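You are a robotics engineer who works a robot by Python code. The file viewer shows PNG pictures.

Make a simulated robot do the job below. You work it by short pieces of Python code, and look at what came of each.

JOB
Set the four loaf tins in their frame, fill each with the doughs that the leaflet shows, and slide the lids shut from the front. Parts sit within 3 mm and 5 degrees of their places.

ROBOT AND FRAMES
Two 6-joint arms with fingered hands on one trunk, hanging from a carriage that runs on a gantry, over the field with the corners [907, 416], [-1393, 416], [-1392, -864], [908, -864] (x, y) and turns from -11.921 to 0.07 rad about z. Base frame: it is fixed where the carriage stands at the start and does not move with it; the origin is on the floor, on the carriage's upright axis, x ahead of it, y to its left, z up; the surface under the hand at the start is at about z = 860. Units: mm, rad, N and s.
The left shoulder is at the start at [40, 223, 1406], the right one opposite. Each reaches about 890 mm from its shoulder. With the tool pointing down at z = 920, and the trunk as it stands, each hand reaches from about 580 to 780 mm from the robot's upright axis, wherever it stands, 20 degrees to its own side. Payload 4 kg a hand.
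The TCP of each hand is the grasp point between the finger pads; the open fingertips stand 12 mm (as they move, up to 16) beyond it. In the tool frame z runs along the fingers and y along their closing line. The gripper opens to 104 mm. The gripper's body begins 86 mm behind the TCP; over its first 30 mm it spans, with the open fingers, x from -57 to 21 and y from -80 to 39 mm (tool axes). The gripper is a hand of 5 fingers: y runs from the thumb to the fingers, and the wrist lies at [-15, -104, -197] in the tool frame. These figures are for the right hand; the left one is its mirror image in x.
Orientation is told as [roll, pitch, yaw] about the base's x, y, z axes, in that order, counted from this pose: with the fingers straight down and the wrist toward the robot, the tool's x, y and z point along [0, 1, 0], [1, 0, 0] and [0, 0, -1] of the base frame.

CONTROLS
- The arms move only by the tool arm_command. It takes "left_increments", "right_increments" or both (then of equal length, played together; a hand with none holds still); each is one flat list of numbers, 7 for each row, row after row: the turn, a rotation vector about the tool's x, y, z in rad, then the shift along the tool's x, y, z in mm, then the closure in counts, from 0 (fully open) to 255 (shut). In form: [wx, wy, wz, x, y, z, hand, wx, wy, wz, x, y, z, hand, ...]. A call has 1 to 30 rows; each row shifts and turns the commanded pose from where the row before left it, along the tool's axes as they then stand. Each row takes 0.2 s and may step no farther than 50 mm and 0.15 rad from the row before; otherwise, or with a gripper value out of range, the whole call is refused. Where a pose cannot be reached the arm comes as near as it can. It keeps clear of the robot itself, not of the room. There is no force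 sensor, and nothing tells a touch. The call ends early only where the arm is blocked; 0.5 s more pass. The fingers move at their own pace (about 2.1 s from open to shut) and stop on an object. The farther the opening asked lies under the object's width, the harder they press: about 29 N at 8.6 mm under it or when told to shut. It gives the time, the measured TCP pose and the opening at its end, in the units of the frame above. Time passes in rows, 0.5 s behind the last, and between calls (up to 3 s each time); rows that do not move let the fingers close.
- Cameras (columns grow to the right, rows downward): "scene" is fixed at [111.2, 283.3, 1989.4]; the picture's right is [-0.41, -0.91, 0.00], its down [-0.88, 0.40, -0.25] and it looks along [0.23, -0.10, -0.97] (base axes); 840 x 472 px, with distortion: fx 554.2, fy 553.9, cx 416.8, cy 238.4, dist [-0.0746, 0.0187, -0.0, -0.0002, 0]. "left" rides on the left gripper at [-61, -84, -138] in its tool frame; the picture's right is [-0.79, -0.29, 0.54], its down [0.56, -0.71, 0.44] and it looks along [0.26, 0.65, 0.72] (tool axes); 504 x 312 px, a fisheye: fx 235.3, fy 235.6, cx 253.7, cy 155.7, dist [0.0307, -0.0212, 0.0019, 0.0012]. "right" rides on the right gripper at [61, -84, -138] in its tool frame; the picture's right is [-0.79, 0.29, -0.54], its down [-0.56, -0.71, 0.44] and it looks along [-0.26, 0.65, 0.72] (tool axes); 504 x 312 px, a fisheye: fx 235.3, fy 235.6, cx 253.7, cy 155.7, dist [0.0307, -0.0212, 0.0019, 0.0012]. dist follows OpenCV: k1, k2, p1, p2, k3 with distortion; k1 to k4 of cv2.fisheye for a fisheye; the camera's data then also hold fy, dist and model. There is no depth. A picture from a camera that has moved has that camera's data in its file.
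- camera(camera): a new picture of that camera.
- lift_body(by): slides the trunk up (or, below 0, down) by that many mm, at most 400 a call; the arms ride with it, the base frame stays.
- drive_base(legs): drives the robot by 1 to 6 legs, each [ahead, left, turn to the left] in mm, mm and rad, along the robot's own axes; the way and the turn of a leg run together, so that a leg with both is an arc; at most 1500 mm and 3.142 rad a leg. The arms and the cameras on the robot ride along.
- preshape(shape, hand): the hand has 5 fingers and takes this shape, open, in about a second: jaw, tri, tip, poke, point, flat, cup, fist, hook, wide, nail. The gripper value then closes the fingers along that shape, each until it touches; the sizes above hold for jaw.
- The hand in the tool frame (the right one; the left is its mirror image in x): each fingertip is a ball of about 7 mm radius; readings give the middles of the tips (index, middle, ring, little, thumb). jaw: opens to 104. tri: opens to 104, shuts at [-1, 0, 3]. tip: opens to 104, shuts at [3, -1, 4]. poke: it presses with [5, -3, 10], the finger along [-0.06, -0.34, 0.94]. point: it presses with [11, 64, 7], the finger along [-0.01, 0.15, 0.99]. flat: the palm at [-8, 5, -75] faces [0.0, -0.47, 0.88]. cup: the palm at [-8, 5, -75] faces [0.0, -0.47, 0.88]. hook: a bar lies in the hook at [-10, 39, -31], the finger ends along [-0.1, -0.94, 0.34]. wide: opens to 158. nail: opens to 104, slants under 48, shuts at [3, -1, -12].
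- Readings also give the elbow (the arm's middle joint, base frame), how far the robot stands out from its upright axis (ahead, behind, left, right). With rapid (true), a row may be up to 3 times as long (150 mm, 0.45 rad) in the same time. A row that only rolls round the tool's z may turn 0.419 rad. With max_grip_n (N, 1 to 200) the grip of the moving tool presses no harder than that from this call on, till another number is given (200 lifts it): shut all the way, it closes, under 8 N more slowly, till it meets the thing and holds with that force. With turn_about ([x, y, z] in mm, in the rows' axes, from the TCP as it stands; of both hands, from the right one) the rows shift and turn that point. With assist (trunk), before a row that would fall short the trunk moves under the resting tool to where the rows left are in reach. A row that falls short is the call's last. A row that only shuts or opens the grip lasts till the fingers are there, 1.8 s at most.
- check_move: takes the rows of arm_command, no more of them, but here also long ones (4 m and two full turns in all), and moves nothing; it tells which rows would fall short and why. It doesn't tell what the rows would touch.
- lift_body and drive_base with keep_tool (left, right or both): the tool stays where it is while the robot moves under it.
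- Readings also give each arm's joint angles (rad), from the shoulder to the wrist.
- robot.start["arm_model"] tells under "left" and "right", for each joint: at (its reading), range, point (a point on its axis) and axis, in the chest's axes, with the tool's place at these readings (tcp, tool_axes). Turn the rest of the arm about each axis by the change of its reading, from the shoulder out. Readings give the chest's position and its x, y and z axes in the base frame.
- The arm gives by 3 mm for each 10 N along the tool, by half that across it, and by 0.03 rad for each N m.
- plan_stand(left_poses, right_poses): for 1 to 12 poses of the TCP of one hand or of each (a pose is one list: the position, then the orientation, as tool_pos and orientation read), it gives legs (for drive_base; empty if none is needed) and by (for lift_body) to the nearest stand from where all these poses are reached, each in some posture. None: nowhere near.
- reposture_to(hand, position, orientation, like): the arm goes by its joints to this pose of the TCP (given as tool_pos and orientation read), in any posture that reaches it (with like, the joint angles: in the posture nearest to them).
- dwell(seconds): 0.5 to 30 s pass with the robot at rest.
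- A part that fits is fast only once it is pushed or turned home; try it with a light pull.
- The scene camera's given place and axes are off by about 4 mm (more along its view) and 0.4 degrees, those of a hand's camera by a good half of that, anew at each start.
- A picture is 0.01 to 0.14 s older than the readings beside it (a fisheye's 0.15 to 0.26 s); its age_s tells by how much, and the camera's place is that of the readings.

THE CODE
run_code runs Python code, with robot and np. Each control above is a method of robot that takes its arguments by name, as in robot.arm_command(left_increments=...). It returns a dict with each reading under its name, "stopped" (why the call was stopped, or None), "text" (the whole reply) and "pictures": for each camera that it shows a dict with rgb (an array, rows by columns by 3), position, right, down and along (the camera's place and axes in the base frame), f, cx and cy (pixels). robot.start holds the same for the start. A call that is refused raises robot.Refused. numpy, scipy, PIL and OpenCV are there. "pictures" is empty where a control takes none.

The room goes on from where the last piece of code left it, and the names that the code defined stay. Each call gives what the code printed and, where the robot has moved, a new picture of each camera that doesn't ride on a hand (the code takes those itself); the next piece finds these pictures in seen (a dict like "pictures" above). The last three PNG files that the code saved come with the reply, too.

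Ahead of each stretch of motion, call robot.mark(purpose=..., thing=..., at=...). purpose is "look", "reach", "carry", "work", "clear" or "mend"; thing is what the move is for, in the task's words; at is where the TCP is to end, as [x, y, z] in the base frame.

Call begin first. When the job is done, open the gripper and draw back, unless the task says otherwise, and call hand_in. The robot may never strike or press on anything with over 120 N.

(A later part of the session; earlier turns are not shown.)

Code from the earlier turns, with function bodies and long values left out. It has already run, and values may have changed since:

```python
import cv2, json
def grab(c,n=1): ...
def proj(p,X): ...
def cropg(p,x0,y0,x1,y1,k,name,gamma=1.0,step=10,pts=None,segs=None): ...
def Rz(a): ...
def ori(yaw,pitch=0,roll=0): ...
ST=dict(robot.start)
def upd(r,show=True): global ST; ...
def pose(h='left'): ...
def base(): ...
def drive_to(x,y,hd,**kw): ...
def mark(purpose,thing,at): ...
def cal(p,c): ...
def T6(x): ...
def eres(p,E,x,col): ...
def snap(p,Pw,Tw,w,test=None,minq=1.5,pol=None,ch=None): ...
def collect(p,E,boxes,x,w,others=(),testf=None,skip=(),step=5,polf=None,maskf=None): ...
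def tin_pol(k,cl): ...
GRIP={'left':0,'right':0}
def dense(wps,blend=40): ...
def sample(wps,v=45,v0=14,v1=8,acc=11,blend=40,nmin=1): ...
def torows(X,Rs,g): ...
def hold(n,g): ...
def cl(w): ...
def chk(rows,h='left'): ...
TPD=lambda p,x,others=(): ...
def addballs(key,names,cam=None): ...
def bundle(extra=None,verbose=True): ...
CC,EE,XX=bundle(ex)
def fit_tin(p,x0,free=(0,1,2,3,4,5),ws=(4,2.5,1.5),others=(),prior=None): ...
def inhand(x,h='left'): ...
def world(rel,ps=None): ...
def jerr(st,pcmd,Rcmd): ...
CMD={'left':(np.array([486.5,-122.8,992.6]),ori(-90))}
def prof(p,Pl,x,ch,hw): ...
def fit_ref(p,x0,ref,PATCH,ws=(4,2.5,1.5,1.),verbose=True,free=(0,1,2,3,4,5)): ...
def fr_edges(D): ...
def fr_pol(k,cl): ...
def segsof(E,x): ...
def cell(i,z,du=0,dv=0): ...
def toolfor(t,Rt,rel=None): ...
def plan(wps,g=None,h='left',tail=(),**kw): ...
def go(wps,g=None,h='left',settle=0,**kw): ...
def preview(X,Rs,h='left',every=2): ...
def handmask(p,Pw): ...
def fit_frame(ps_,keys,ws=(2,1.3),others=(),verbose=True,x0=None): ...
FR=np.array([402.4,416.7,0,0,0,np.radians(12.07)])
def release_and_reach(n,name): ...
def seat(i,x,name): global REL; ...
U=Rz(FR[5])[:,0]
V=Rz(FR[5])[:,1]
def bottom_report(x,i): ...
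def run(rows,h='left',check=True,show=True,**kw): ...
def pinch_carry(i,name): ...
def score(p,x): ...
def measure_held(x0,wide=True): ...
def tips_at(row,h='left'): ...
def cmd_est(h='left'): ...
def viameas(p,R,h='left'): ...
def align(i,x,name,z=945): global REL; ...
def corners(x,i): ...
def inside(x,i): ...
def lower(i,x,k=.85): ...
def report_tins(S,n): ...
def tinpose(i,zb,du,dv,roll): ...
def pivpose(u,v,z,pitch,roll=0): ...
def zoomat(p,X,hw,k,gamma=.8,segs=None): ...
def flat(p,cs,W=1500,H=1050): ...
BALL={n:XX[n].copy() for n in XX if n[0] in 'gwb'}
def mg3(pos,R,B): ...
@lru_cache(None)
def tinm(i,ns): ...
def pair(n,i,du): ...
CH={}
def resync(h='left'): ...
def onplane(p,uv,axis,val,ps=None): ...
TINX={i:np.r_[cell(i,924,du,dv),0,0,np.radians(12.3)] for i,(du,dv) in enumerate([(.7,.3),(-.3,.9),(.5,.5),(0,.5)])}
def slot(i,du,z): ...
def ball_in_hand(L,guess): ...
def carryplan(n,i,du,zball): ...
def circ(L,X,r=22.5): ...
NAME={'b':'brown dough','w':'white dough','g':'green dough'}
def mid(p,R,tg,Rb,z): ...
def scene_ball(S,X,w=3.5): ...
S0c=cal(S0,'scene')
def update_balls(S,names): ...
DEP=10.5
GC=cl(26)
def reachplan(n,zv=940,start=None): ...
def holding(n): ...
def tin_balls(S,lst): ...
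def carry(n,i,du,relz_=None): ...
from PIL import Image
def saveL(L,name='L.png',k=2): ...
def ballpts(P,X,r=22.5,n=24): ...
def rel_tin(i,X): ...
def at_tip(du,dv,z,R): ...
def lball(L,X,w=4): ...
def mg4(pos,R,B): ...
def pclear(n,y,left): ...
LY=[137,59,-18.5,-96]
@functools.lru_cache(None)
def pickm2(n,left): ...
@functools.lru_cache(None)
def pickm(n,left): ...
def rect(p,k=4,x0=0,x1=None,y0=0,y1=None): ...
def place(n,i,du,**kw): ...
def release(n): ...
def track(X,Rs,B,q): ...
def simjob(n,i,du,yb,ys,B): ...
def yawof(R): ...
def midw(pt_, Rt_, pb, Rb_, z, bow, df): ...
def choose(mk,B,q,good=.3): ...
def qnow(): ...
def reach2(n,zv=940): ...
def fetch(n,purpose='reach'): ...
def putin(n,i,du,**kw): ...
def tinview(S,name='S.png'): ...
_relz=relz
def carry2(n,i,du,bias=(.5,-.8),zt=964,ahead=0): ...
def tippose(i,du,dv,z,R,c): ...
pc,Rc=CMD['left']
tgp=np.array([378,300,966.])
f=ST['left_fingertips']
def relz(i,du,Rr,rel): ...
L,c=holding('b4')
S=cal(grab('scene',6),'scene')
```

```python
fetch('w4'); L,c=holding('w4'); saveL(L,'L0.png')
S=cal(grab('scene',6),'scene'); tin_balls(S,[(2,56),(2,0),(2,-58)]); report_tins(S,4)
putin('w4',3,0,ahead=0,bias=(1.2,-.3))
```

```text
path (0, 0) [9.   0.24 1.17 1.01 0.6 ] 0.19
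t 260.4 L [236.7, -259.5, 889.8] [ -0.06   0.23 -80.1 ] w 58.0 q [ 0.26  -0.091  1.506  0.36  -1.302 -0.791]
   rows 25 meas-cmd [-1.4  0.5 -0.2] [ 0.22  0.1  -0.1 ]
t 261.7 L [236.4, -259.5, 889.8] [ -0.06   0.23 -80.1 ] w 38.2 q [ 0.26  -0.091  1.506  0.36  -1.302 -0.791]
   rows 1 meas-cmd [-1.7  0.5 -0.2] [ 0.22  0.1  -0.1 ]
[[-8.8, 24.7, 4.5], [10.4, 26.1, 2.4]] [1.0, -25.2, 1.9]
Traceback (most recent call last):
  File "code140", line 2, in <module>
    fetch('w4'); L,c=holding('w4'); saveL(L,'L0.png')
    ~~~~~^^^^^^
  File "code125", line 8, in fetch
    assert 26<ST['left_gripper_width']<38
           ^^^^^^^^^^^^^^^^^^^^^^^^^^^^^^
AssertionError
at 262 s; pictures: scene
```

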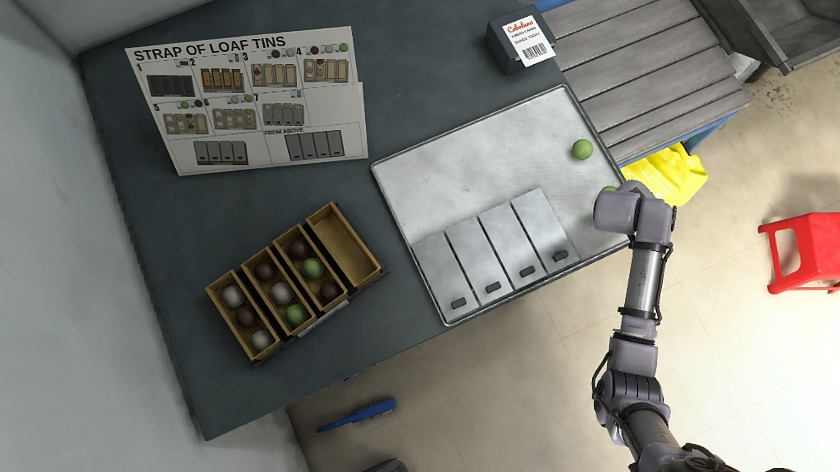

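```python
L,c=holding('w4'); saveL(L,'L0.png')
S=cal(grab('scene',6),'scene'); tin_balls(S,[(2,56),(2,0),(2,-58)]); report_tins(S,4); tinview(S)
```

```text
tin 2 56 at [53.  -1.9] r 24.5 0.4
tin 2 0 at [3.7 3.9] r 24.8 0.38
tin 2 -58 at [-56.   -3.3] r 22.1 0.3
0 1.7 1.1 12.13
1 -1.3 -0.9 12.12
2 1.1 1.1 12.1
3 -0.0 1.0 12.19
at 262 s; pictures: L0.png, S.png
```

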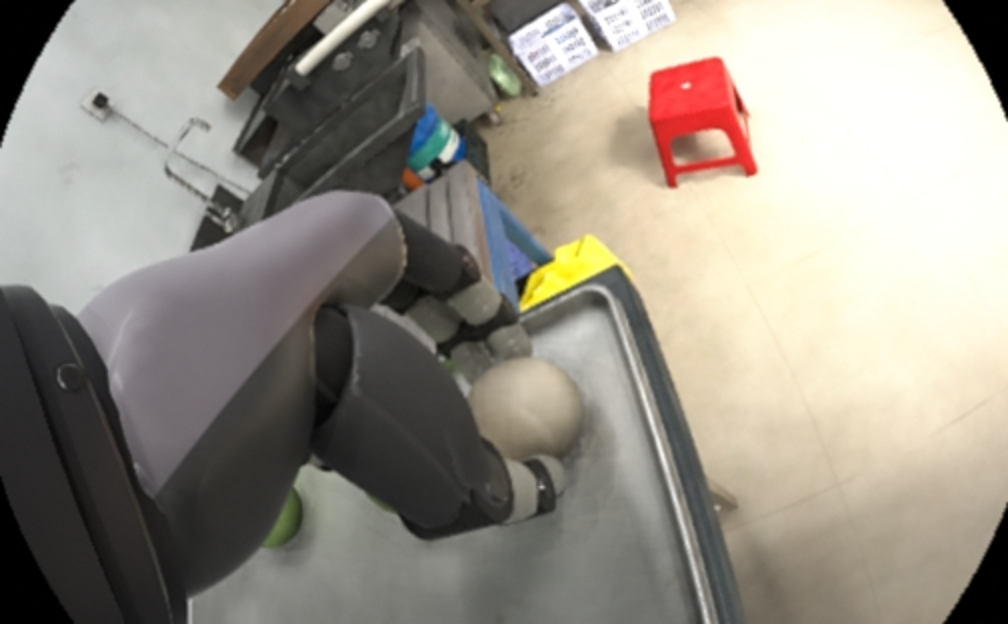

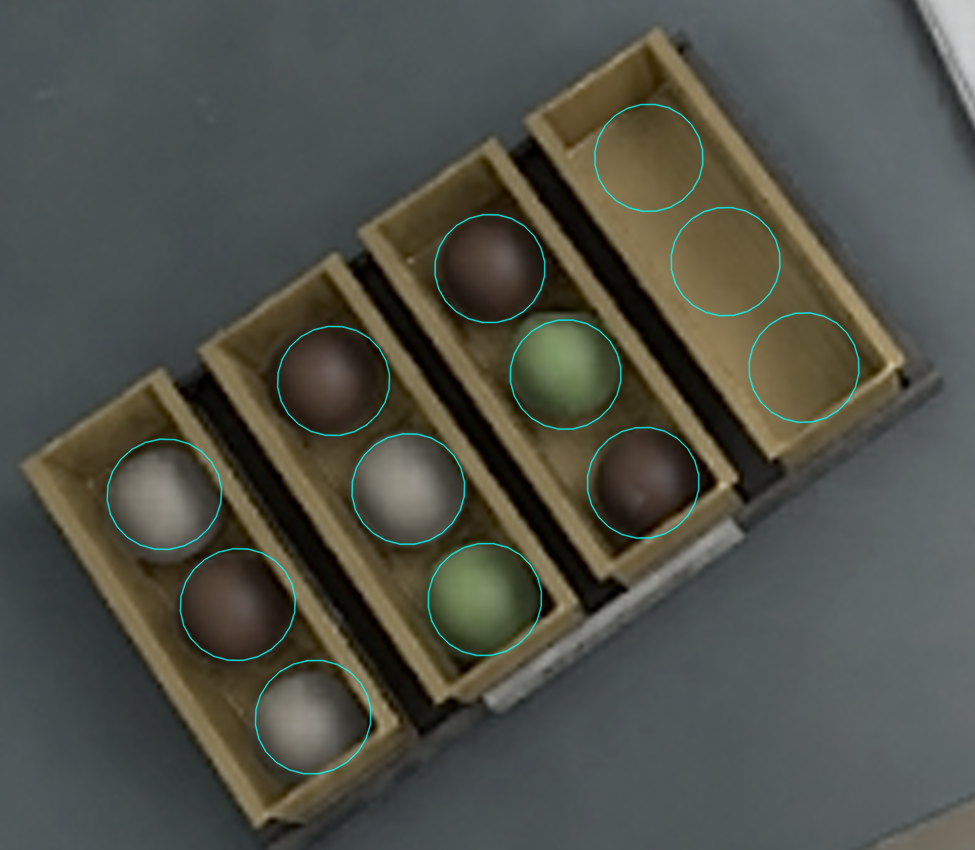

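```python
S=cal(grab('scene',16),'scene')
cropg(S,275,232,345,332,11,'S.png',gamma=.7,step=0)
```

```text
at 262 s; pictures: S.png
```

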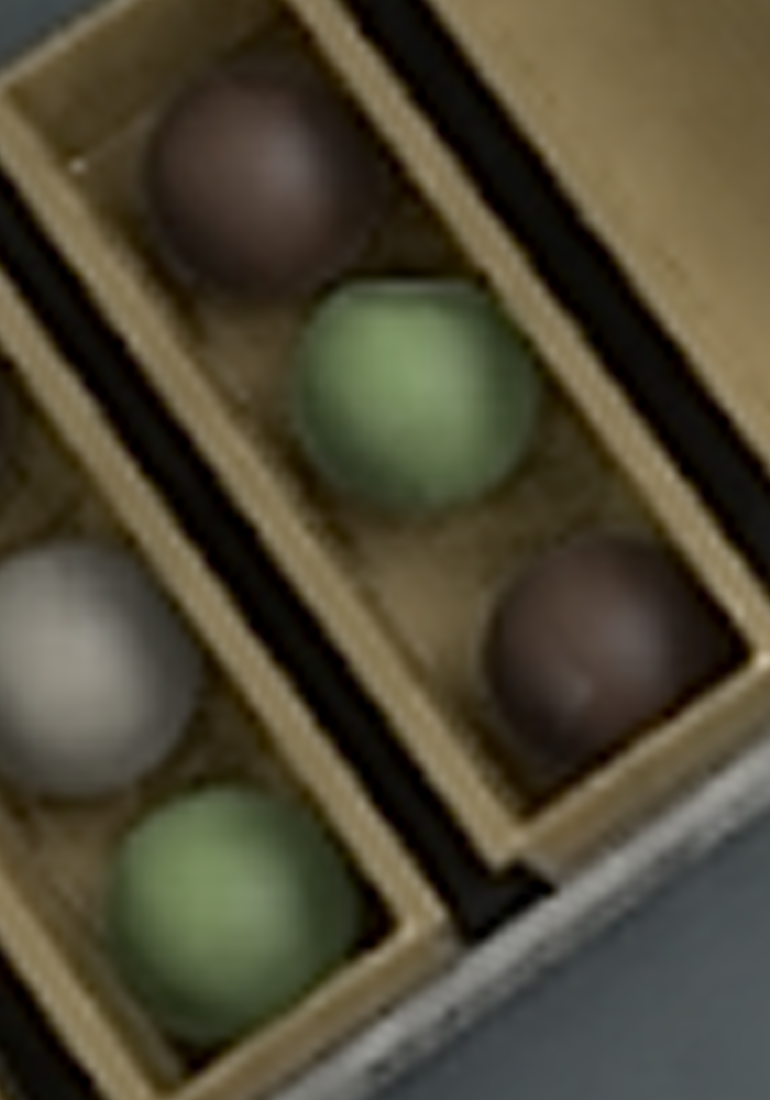

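```python
S50=S; VIEWS=[]
def keep(tag):
    L=cal(grab('left',4),'left'); VIEWS.append((tag,L)); return L
putin('w4',3,0,ahead=0,bias=(1.2,-.3))
L=keep('w4 released')
```

```text
path (0, 0) [9.   0.23 0.96 0.49 0.6 ] 0.19
t 266.0 L [429.8, 299.4, 902.5] [ 0.    0.   11.92] w 32.5 q [-0.208  0.944  1.248  0.508 -0.679  0.867]
   rows 21 meas-cmd [ 0.4 -0.3 -0.5] [ 0.   -0.   -0.08]
   ball z 892.5 off [ 1.6 -0.7 -0.5] w 32.5
   held at [ 0.5 -2.3] [21.88  0.34] [125. 119. 109.]
t 267.6 L [429.5, 299.6, 902.6] [ 0.    0.   11.92] w 53.3 q [-0.209  0.944  1.25   0.506 -0.679  0.871]
   rows 2 meas-cmd [ 0.1 -0.1 -0.4] [ 0.   -0.   -0.08]
hand cam [3.4 1.4] [23.03  0.26]
tin 3 0 at [-10.7  -3.2] r 24.7 0.26
at 268 s; pictures: scene, L.png, L2.png
```

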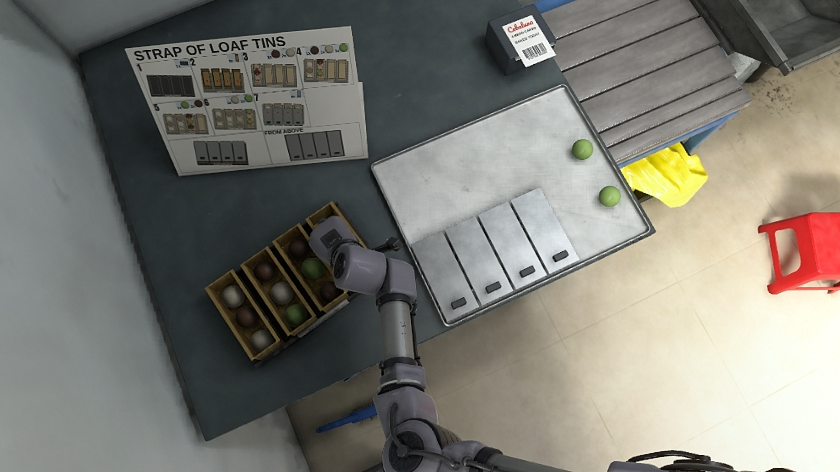

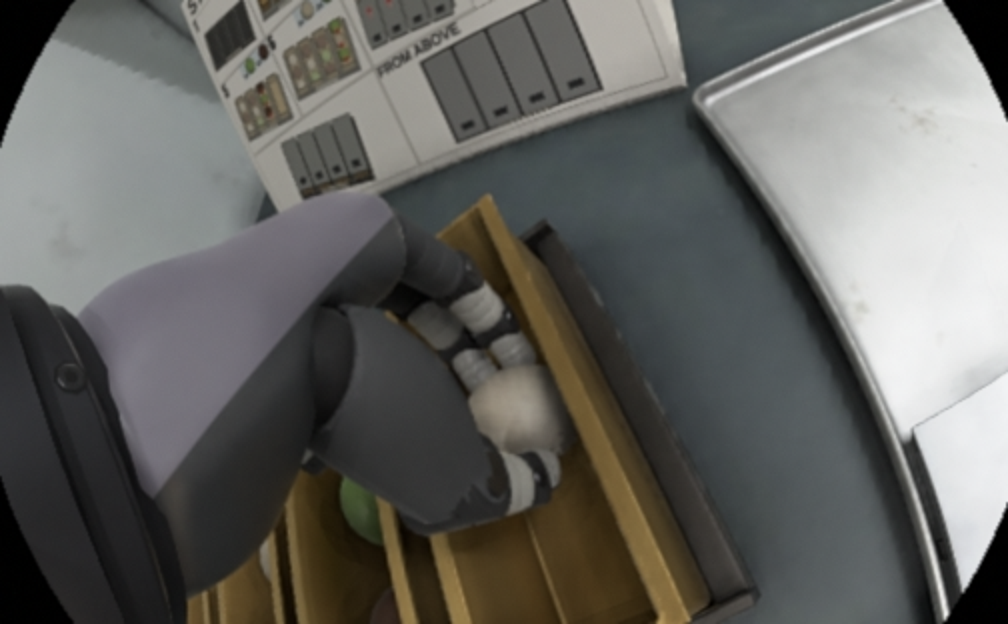

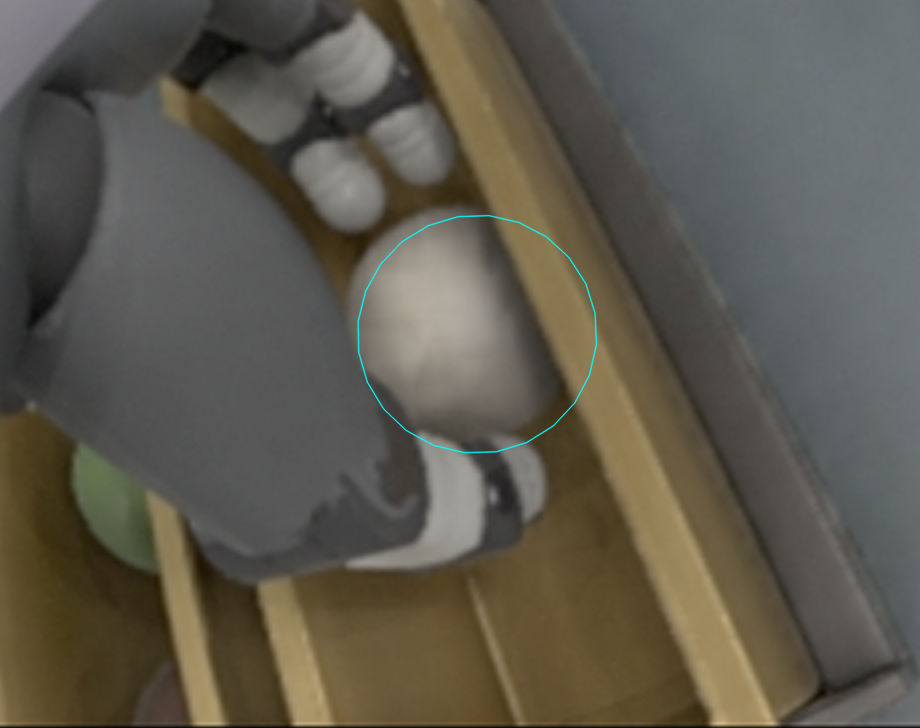

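```python
def fetch(n,purpose='reach'):
    rows,X,Rs=reach2(n); ok,t=chk(rows); assert ok,t
    mark(purpose,NAME[n[0]],X[-1]); run(rows,check=False)
    e=pose()[0]-X[-1]; assert np.linalg.norm(e)<4,e
    run(hold(1,GC),check=False,max_grip_n=8); f=ST['left_fingertips']; print(f[:2],f[4])
    assert 26<ST['left_gripper_width']<41
CH['g3']=(0,-50,14)
fetch('g3'); L=keep('g3 pick'); saveL(L,'L0.png')
S=cal(grab('scene',8),'scene'); tin_balls(S,[(3,2)]); report_tins(S,4); VIEWS.append(('scene',S))
putin('g3',3,56,ahead=2,bias=(1.2,-.3))
L=keep('g3 released')
```

```text
path (0, 0) [9.   0.51 0.49 0.53 0.87] 0.15
t 271.8 L [415.8, -260.3, 890.0] [  0.     0.11 -50.02] w 58.1 q [ 0.7    0.033  0.766  0.246 -0.855 -0.372]
   rows 19 meas-cmd [-2.2 -0.4  0. ] [ 0.09  0.07 -0.02]
t 273.1 L [415.8, -260.4, 890.2] [  0.     0.11 -50.02] w 36.4 q [ 0.698  0.033  0.768  0.246 -0.855 -0.37 ]
   rows 1 meas-cmd [-2.2 -0.5  0.2] [ 0.09  0.07 -0.02]
[[-8.1, 25.1, 4.8], [10.0, 26.3, 3.3]] [-0.2, -25.2, 3.1]
tin 3 2 at [2.8 2.4] r 23.4 0.31
0 1.6 1.1 12.13
1 -1.2 -0.9 12.09
2 1.2 1.1 12.11
3 0.2 1.1 12.2
  path (0, 0) [9.   0.51 0.49 0.62 0.87] 0.14
t 277.3 L [483.7, 311.2, 936.8] [-0.11 -0.11 13.87] w 29.2 q [ 0.084  0.923  1.031  0.59  -0.763  0.618]
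   rows 20 meas-cmd [-2.3 -0.9 -0.9] [-0.08 -0.14 -0.13]
   ball z 927.2 off [-1.3 -0.7 -0.9] w 29.2
   held at [57.6 -3. ] [22.51  0.36] [126. 151.  91.]
t 278.9 L [483.9, 311.1, 937.1] [ 0.   -0.11 13.87] w 53.5 q [ 0.084  0.923  1.033  0.59  -0.764  0.62 ]
   rows 2 meas-cmd [-2.1 -1.  -0.6] [ 0.03 -0.11 -0.13]
hand cam [57.8 -0.1] [23.24  0.58]
tin 3 56 at [57.7 -5.3] r 26.8 0.17
at 279 s; pictures: scene, L0.png, L.png, L2.png
```

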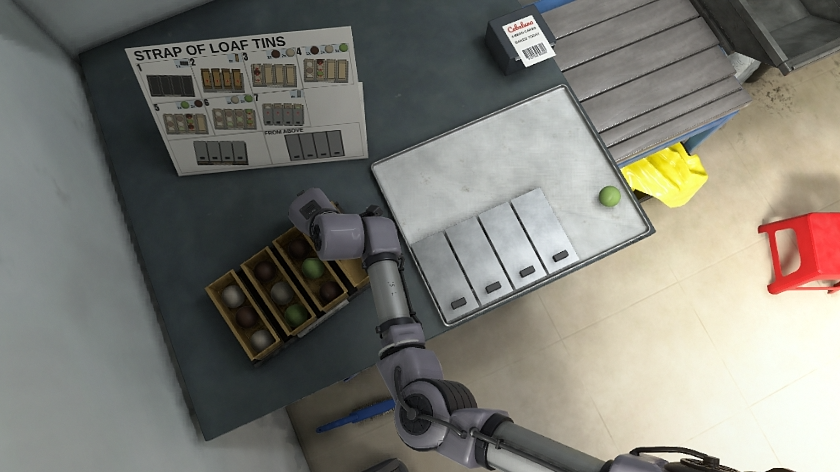

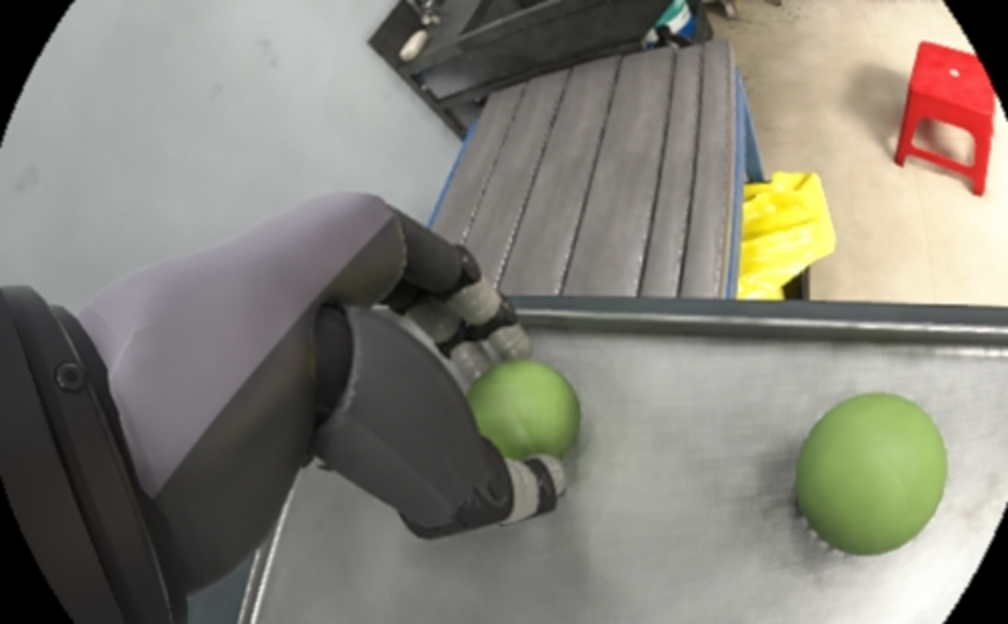

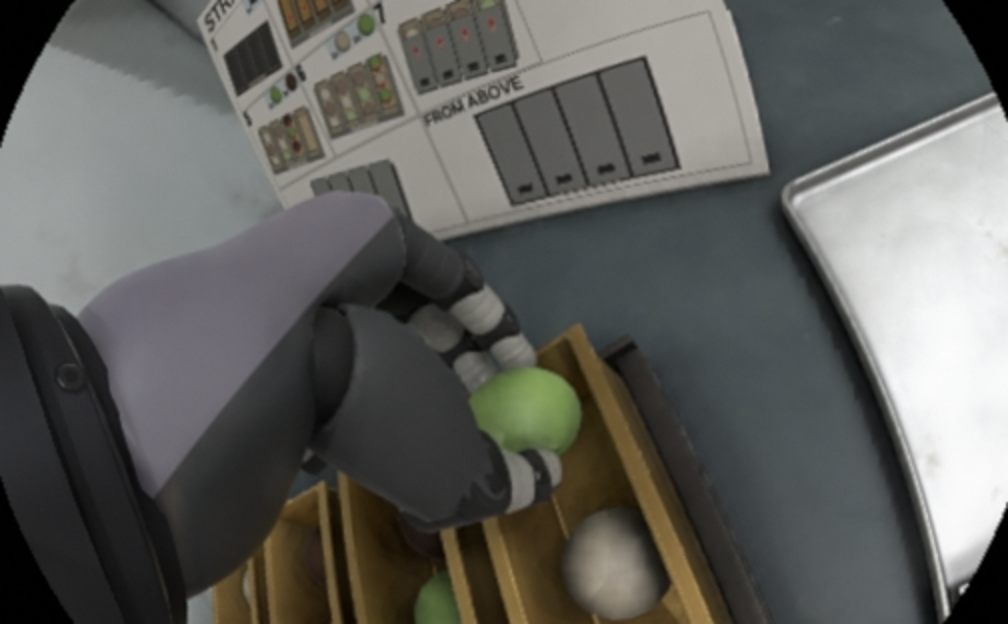

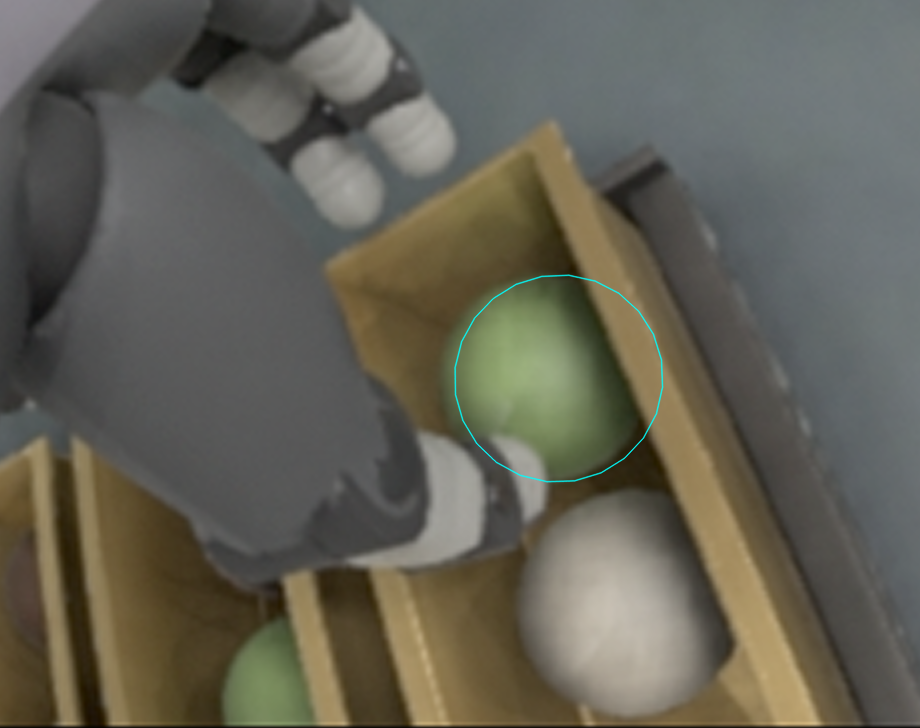

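```python
gx,gy,gh,gz=np.meshgrid(np.arange(-520,-339,20.),np.arange(-60,261,20.),np.arange(-.95,-.34,.06),[1406.,1370.],indexing='ij')
BG4=np.c_[gx.ravel(),gy.ravel(),gh.ravel(),gz.ravel()]; print(len(BG4))
m=mg4(slot(2,3,903),ori(12),BG4); k=m>.08; BG4=BG4[k]; m=m[k]
fixm=np.min([m,mg4(slot(3,-56,937),ori(12),BG4),mg4(slot(3,-56,964),ori(12),BG4),mg4(slot(2,-110,925),ori(12),BG4),mg4(slot(2,-165,890),ori(12),BG4),mg4(slot(2,-165,960),ori(12),BG4)],0)
k=fixm>.08; BG4=BG4[k]; fixm=fixm[k]; print(len(BG4))
def lidm(i,j,B): return np.min([mg4(np.array([225,LY[j],890.]),ori(0,-4),B),mg4(np.array([225,LY[j],945.]),ori(0,-4),B),mg4(slot(i,-240,940),ori(12,-4),B),mg4(slot(i,-65,938),ori(12,-4),B)],0)
ML=[lidm(i,i,BG4) for i in range(4)]
for grp in [(0,1,2,3),(0,1,2),(1,2,3),(0,1),(2,3),(3,)]:
    t=np.min([fixm]+[ML[i] for i in grp],0); print(grp,[(BG4[j].round(2).tolist(),round(t[j],2),round(fixm[j],2)) for j in np.argsort(-t)[:3]])
j=np.argmax(fixm); print(BG4[j],fixm[j])
```

```text
3740
827
(0, 1, 2, 3) [([-420.0, 180.0, -0.59, 1406.0], np.float64(-0.22), np.float64(0.26)), ([-400.0, 220.0, -0.65, 1406.0], np.float64(-0.23), np.float64(0.57)), ([-360.0, 260.0, -0.77, 1406.0], np.float64(-0.23), np.float64(0.7))]
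(0, 1, 2) [([-440.0, 260.0, -0.71, 1406.0], np.float64(0.04), np.float64(0.21)), ([-420.0, 260.0, -0.71, 1406.0], np.float64(-0.02), np.float64(0.46)), ([-400.0, 260.0, -0.71, 1406.0], np.float64(-0.09), np.float64(0.63))]
(1, 2, 3) [([-400.0, 260.0, -0.89, 1406.0], np.float64(0.12), np.float64(0.44)), ([-440.0, 200.0, -0.77, 1406.0], np.float64(0.11), np.float64(0.38)), ([-420.0, 240.0, -0.83, 1406.0], np.float64(0.1), np.float64(0.58))]
(0, 1) [([-440.0, 260.0, -0.71, 1406.0], np.float64(0.19), np.float64(0.21)), ([-420.0, 260.0, -0.71, 1406.0], np.float64(0.13), np.float64(0.46)), ([-420.0, 240.0, -0.65, 1406.0], np.float64(0.06), np.float64(0.36))]
(2, 3) [([-460.0, 220.0, -0.83, 1370.0], np.float64(0.24), np.float64(0.35)), ([-440.0, 140.0, -0.77, 1406.0], np.float64(0.23), np.float64(0.25)), ([-440.0, 200.0, -0.83, 1406.0], np.float64(0.23), np.float64(0.41))]
(3,) [([-460.0, 220.0, -0.83, 1370.0], np.float64(0.24), np.float64(0.35)), ([-440.0, 140.0, -0.77, 1406.0], np.float64(0.23), np.float64(0.25)), ([-440.0, 200.0, -0.83, 1406.0], np.float64(0.23), np.float64(0.41))]
[-340.    240.     -0.59 1406.  ] 0.8683562330822081
at 279 s; pictures: none, as the robot has not moved
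```

```python
fetch('g4'); L=keep('g4 pick'); saveL(L,'L0.png')
S=cal(grab('scene',12),'scene'); tin_balls(S,[(3,56),(3,2)]); report_tins(S,4); VIEWS.append(('scene',S)); tinview(S)
BC=[-445,200,-.82,1406]; b=base()
Rr=ori(12); pe=slot(3,-56,968)-6*V
def to_old(p,R): 
    dth=b[2]-BC[2]; return np.r_[(Rz(dth)@(p-[BC[0],BC[1],0]))[:2]+b[:2],p[2]],Rz(dth)@R
po,Ro=to_old(pe,Rr); print(po,yawof(Ro))
p,R=CMD['left']; rows,X,Rs=plan([(np.r_[p[:2],946],R,25),(po,Ro)],GC,v=46,v0=10,v1=14); print(len(rows),chk(rows)); o,Q=track(X,Rs,base(),qnow()); print(o.min(0).round(2))
```

```text
path (0, 0) [9.   0.36 0.75 0.62 0.72] 0.13
t 283.2 L [296.5, -260.7, 889.3] [  0.11  -0.06 -70.07] w 58.9 q [ 0.372 -0.037  1.335  0.339 -1.175 -0.648]
   rows 19 meas-cmd [-1.2 -0.5 -0.4] [-0.01 -0.13 -0.07]
t 284.5 L [296.6, -260.8, 889.8] [  0.11  -0.06 -70.07] w 36.0 q [ 0.372 -0.037  1.337  0.339 -1.176 -0.648]
   rows 1 meas-cmd [-1.1 -0.6  0.1] [-0.01 -0.13 -0.07]
[[-8.4, 25.5, 3.2], [9.8, 24.4, 2.9]] [0.4, -26.2, 2.8]
tin 3 56 at [55.8  2.2] r 23.4 0.21
tin 3 2 at [2.9 2.2] r 23.4 0.33
0 1.6 1.1 12.17
1 -1.0 -0.9 12.13
2 1.4 1.1 12.09
3 0.3 1.1 12.2
[497.461 165.55  968.   ] 23.516451682129542
17 (True, 'every row is in reach')
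[9.   0.36 0.92 1.   0.72]
at 284 s; pictures: scene, L0.png, S.png
```

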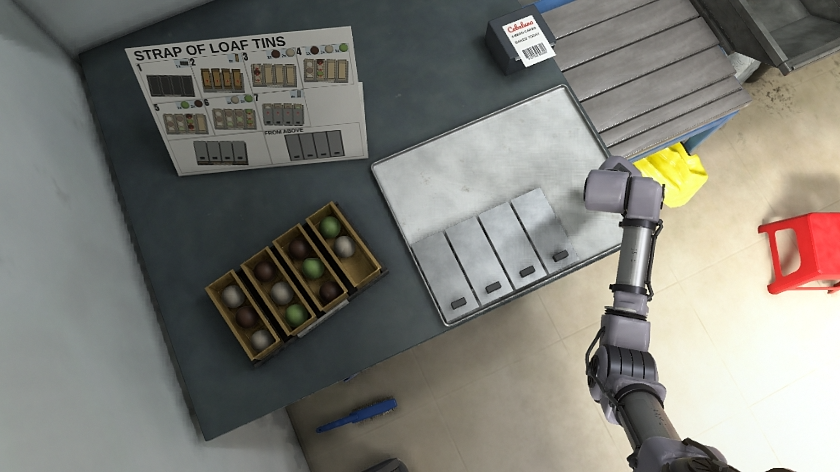

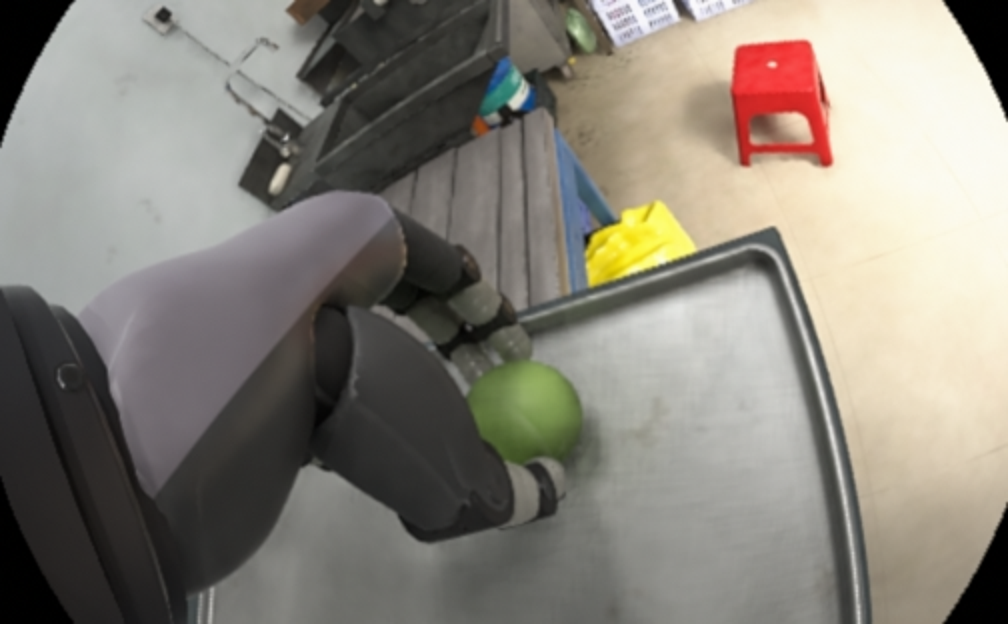

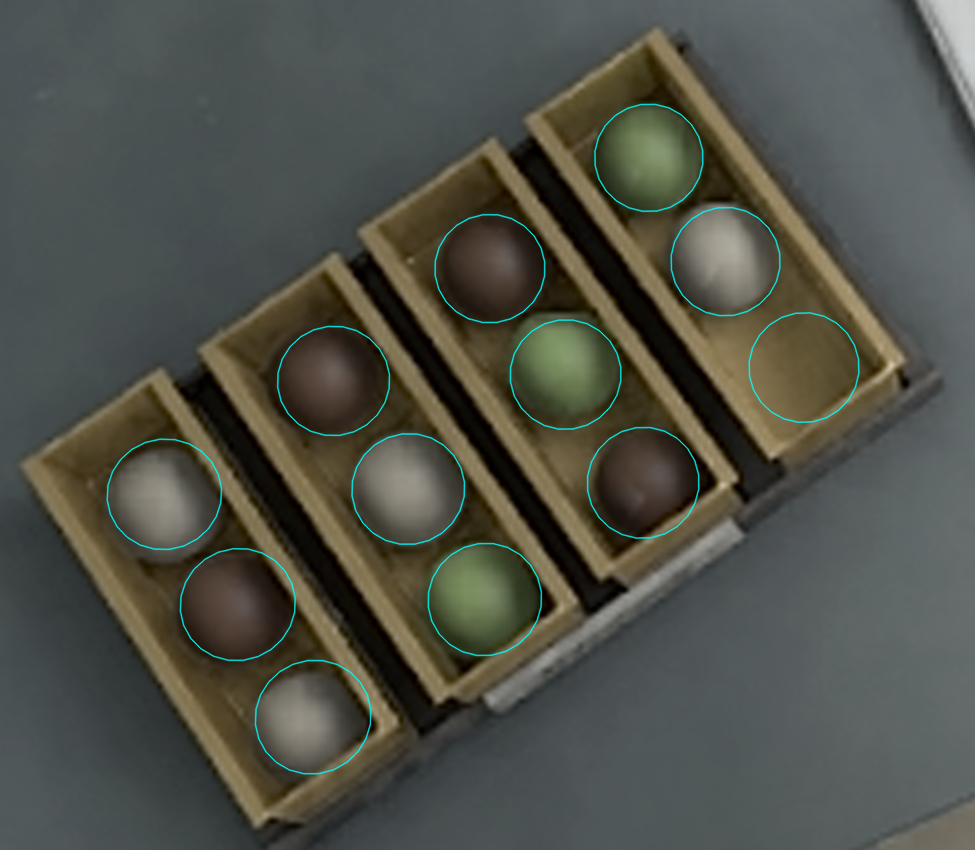

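```python
S=cal(grab('scene',24),'scene'); S51=S
def patch(P,X,k=240,half=30,hp=0):
    # view along the ray, back of the tin up
    a=X-P['position']; d=np.linalg.norm(a); a/=d; up=U-a*(a@U); up/=np.linalg.norm(up); rt=np.cross(a,up)
    s=np.linspace(-half,half,k); A_,B_=np.meshgrid(s,-s); uv=proj(P,X+A_[...,None]*rt+B_[...,None]*up).astype(np.float32)
    im=cv2.remap(P['rgb'].astype(np.float32),uv[...,0],uv[...,1],cv2.INTER_CUBIC)
    c=im[k//4:3*k//4,k//4:3*k//4]; im=im*(215/np.percentile(c.max(2),99))
    if hp: im=im+hp*(im-cv2.GaussianBlur(im,(0,0),k/14))
    im=np.clip(im,0,255).astype(np.uint8); z=np.array([0,0,22.5]); cv2.drawMarker(im,(int(k/2+(z@rt)*k/2/half),int(k/2-(z@up)*k/2/half)),(255,0,0),0,7,1)
    return im
POS={(0,56):(52,2.6),(0,0):(-.8,1.9),(0,-56):(-57,2),(1,56):(57,1),(1,0):(-.4,0),(1,-56):(-56.4,1),(2,56):(54,-1),(2,0):(3,0),(2,-56):(-57,0),(3,56):(56,2),(3,0):(3,2),(3,-56):(-56,0)}
def bp(k): return slot(k[0],POS[k][0],886)+POS[k][1]*V
Image.fromarray(np.vstack([np.hstack([patch(S,bp((i,du)),hp=1.5) for i in range(4)]) for du in (56,0,-56)]+[np.hstack([patch(S0c,XX[n],hp=1.5) for n in ('b4','g1','w3','g3')])])).save('S.png')
```

```text
at 284 s; pictures: S.png
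```

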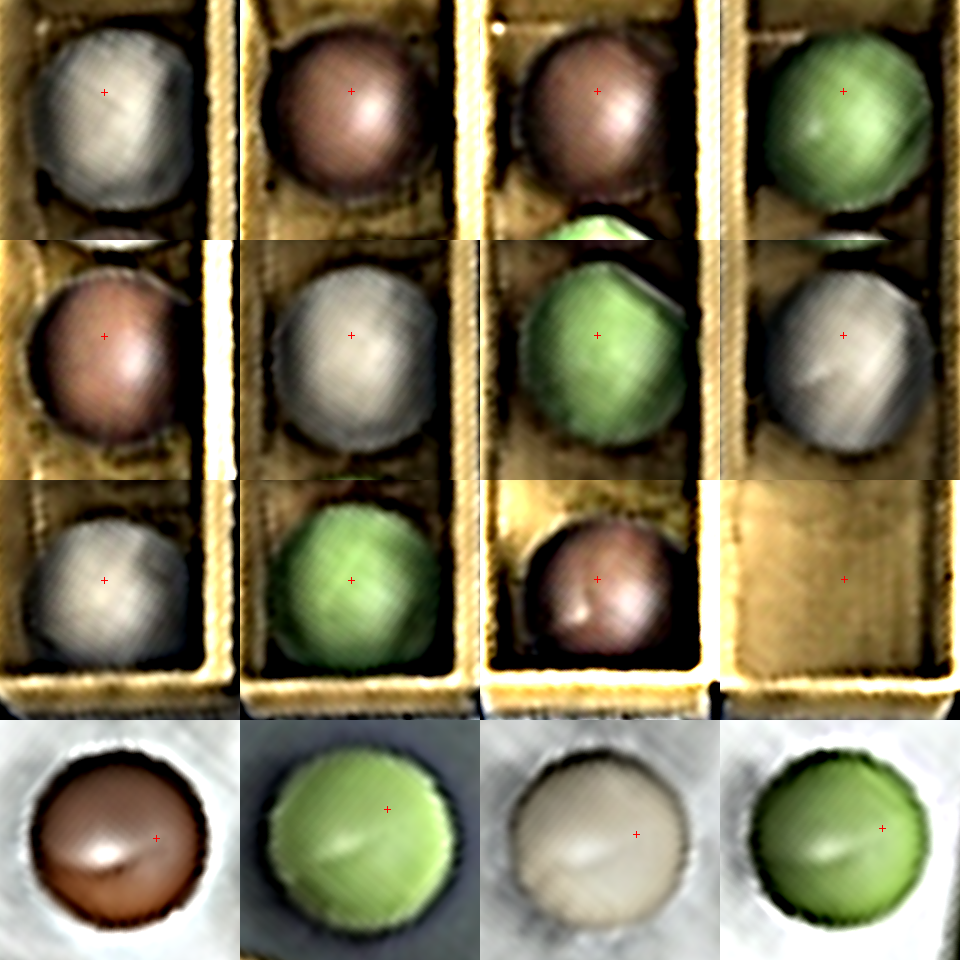

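```python
mark('carry','green dough',slot(3,-56,937.7)); run(rows,check=False)
r=drive_to(*BC[:3]); print(r['stopped'],base()); resync(); print(CMD['left'][0],pose()[0],pe,yawof(CMD['left'][1]))
L=keep('over tin3 with g4'); saveL(L)
xt,info=fit_tin(L,TINX[3].copy(),free=(0,1,5)); print((xt-TINX[3]).round(3))
rel=np.array([.7,-.7,DEP]); tg=slot(3,-54.5,927.6)-Rr@rel
rows,X,Rs=plan([(tg+[0,0,18],Rr,8),(tg,Rr)],GC,v=20,v0=10,v1=7,tail=(.7,)); print(chk(rows))
```

```text
t 289.0 L [497.7, 166.1, 967.7] [ 0.   -0.11 23.43] w 31.5 q [ 0.3    0.663  1.208  0.129 -1.148  0.913]
   rows 17 meas-cmd [ 0.2  0.6 -0.3] [ 0.05 -0.11 -0.08]
t 291.4 L [374.6, 277.8, 967.2] [ 0.17 -0.29 11.97] w 30.4 q [ 0.302  0.661  1.206  0.127 -1.148  0.913]
None [-446.2, 199.4, -0.816, 1405.6]
[373.909 278.454 967.122] [374.6 277.8 967.2] [373.824 282.534 968.   ] 11.92686547154901
[-0.23   3.057  0.     0.     0.    -0.004]
(True, 'every row is in reach')
at 291 s; pictures: scene, L.png
```

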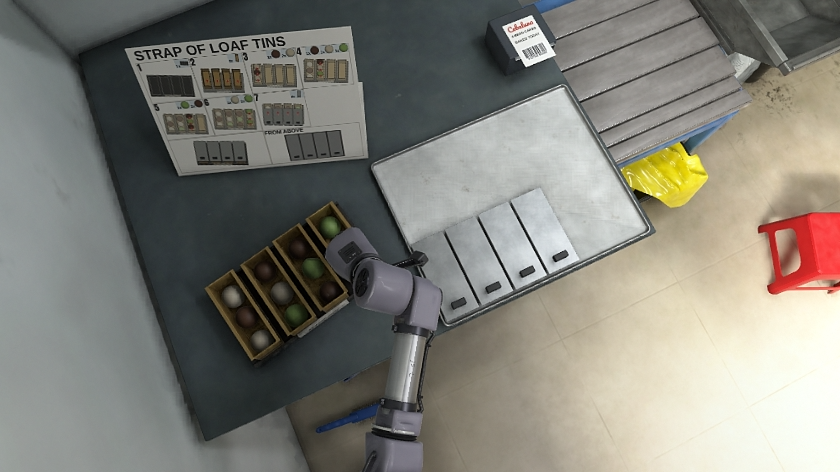

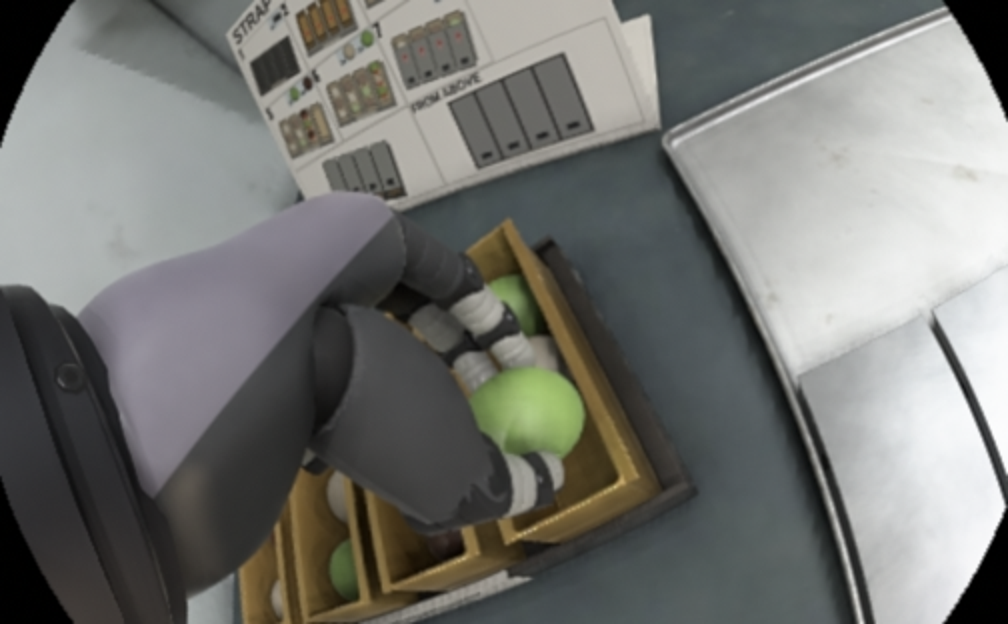

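```python
L=keep('over tin3 with g4 b')
xt,info=fit_tin(L,TINX[3].copy(),free=(0,1,5)); print((xt-TINX[3]).round(3),info if not hasattr(info,'__len__') else '')
def rimsegs(i,x=None):
    t,R=T6(TINX[i] if x is None else x); c=[t+R@[a*86.75,b*33.1,0] for a,b in ((1,1),(1,-1),(-1,-1),(-1,1))]; return list(zip(c,c[1:]+c[:1]))
cropg(L,150,100,360,312,5,'L.png',gamma=.8,step=0,segs=rimsegs(3)+rimsegs(2))
```

```text
[-0.247  3.075  0.     0.     0.    -0.004] 
at 291 s; pictures: L.png
```

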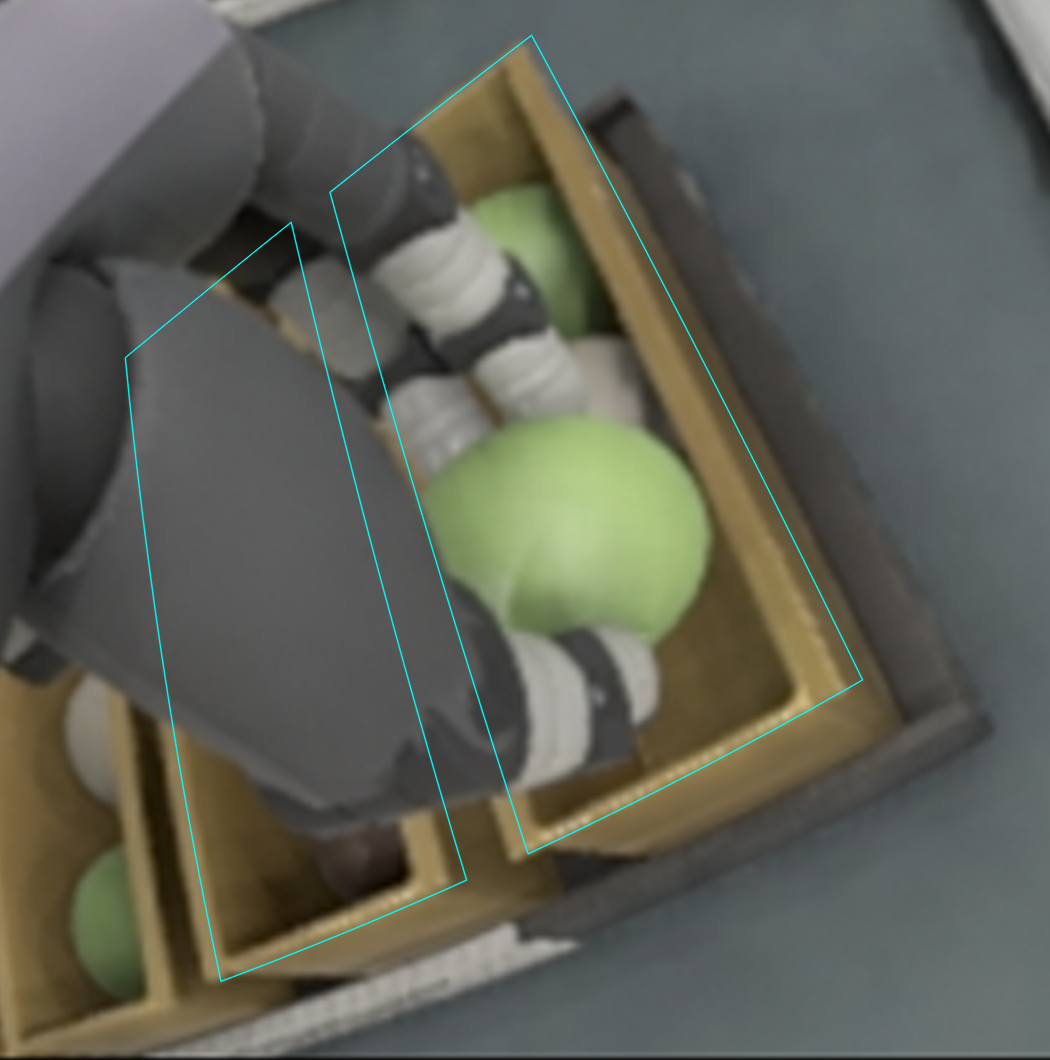

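```python
OFS=np.array([-.25,3.05,0]); tg=slot(3,-54.5,927.6)-Rr@rel+OFS
a=viameas(tg,Rr)
go([(a[0]+[0,0,16],a[1],8),a],GC,v=20,v0=10,v1=7,tail=(.7,),settle=1)
L=keep('g4 held'); xt,info=fit_tin(L,np.r_[TINX[3][:3]+OFS,TINX[3][3:]],free=(0,1,5)); print((xt-TINX[3]).round(3),info)
p,R=pose(); print('ball rel. tin',((p+R@rel-xt[:3])@Rz(xt[5])).round(1),ST['left_gripper_width'])
cropg(L,150,100,360,312,5,'L.png',gamma=.8,step=0,segs=rimsegs(3,xt))
```

```text
t 292.4 L [374.2, 292.3, 936.8] [ 0.17 -0.17 11.97] w 30.4 q [ 0.286  0.653  1.124  0.122 -1.054  0.915]
   rows 5 meas-cmd [ 0.3  0.4 -1.2] [ 0.3  -0.21  0.02]
[ 0.456  1.115  0.     0.     0.    -0.005] {'rimuR': (54, 0.13), 'botR': (34, -0.87), 'rimoB': (14, 1.31), 'verBR': (8, 0.49), 'rimoF': (22, 0.03), 'verFL': (14, -1.06)}
ball rel. tin [-54.9   2.9   2.3] 30.4
at 292 s; pictures: scene, L.png
```

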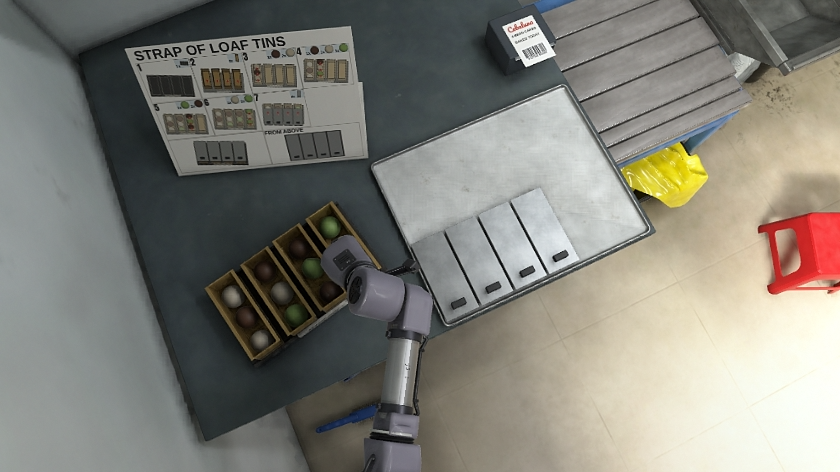

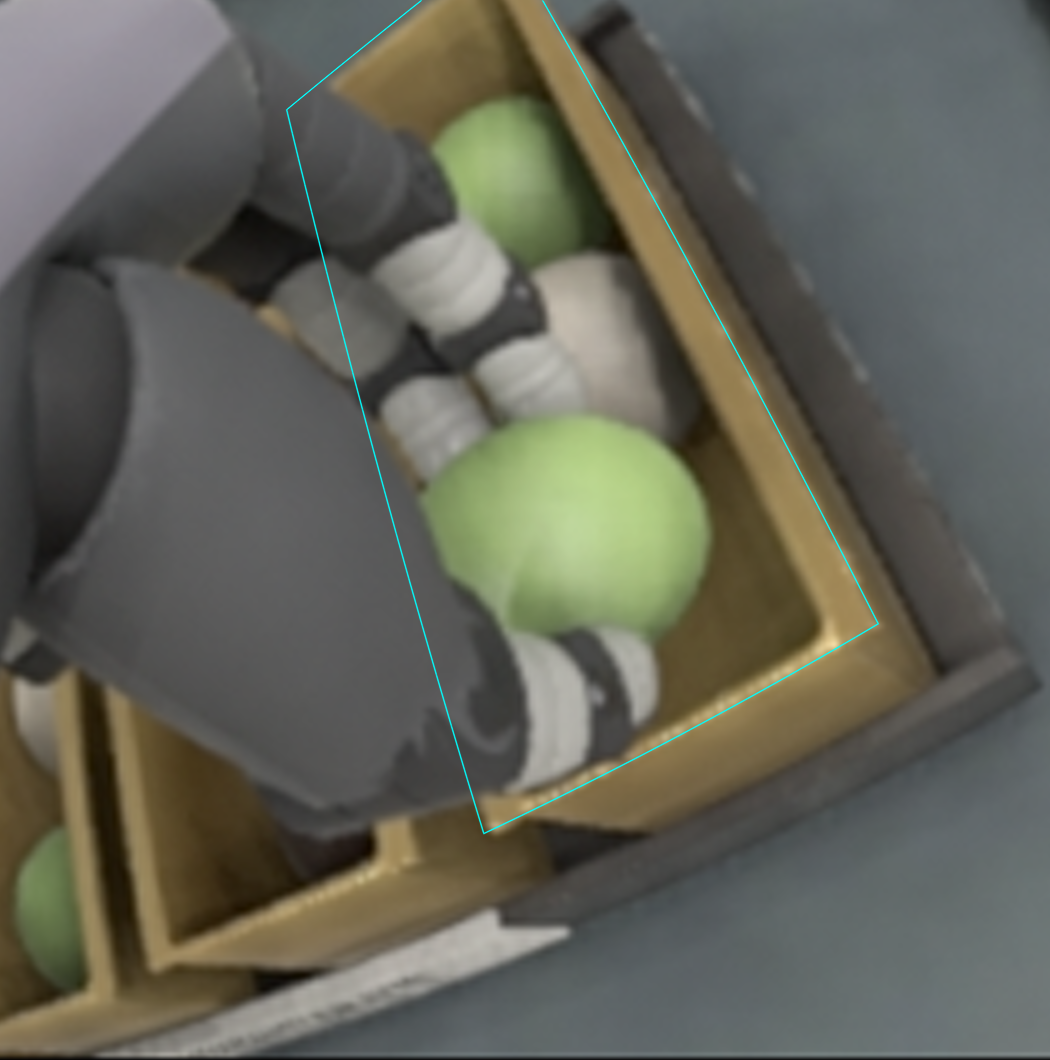

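```python
pc,Rc=CMD['left']
go([(pc-2.6*V+[0,0,1.0],Rc)],GC,v=3,v0=3,v1=3,settle=1)
L=keep('g4 held b'); xt,info=fit_tin(L,xt,free=(0,1,5)); p,R=pose(); e=((p+R@rel-xt[:3])@Rz(xt[5])); print((xt-TINX[3]).round(2),'ball rel. tin',e.round(1))
if abs(e[1])<1.6:
    release('g4'); L=keep('g4 released'); Y=lball(L,slot(3,-56,886)); print(rel_tin(3,Y[0]),Y[1:])
    cropg(L,150,130,380,312,4,'L2.png',gamma=.7,step=0,segs=circ(L,slot(3,-56,886),23))
```

```text
t 293.0 L [374.1, 289.2, 939.3] [ 0.17 -0.29 11.97] w 30.4 q [ 0.293  0.648  1.126  0.115 -1.059  0.913]
   rows 2 meas-cmd [-0.4 -0.1  0.3] [ 0.33 -0.32  0.02]
[ 0.26 -0.76  0.    0.    0.   -0.01] ball rel. tin [-55.1   1.7   4.8]
at 293 s; pictures: scene
```

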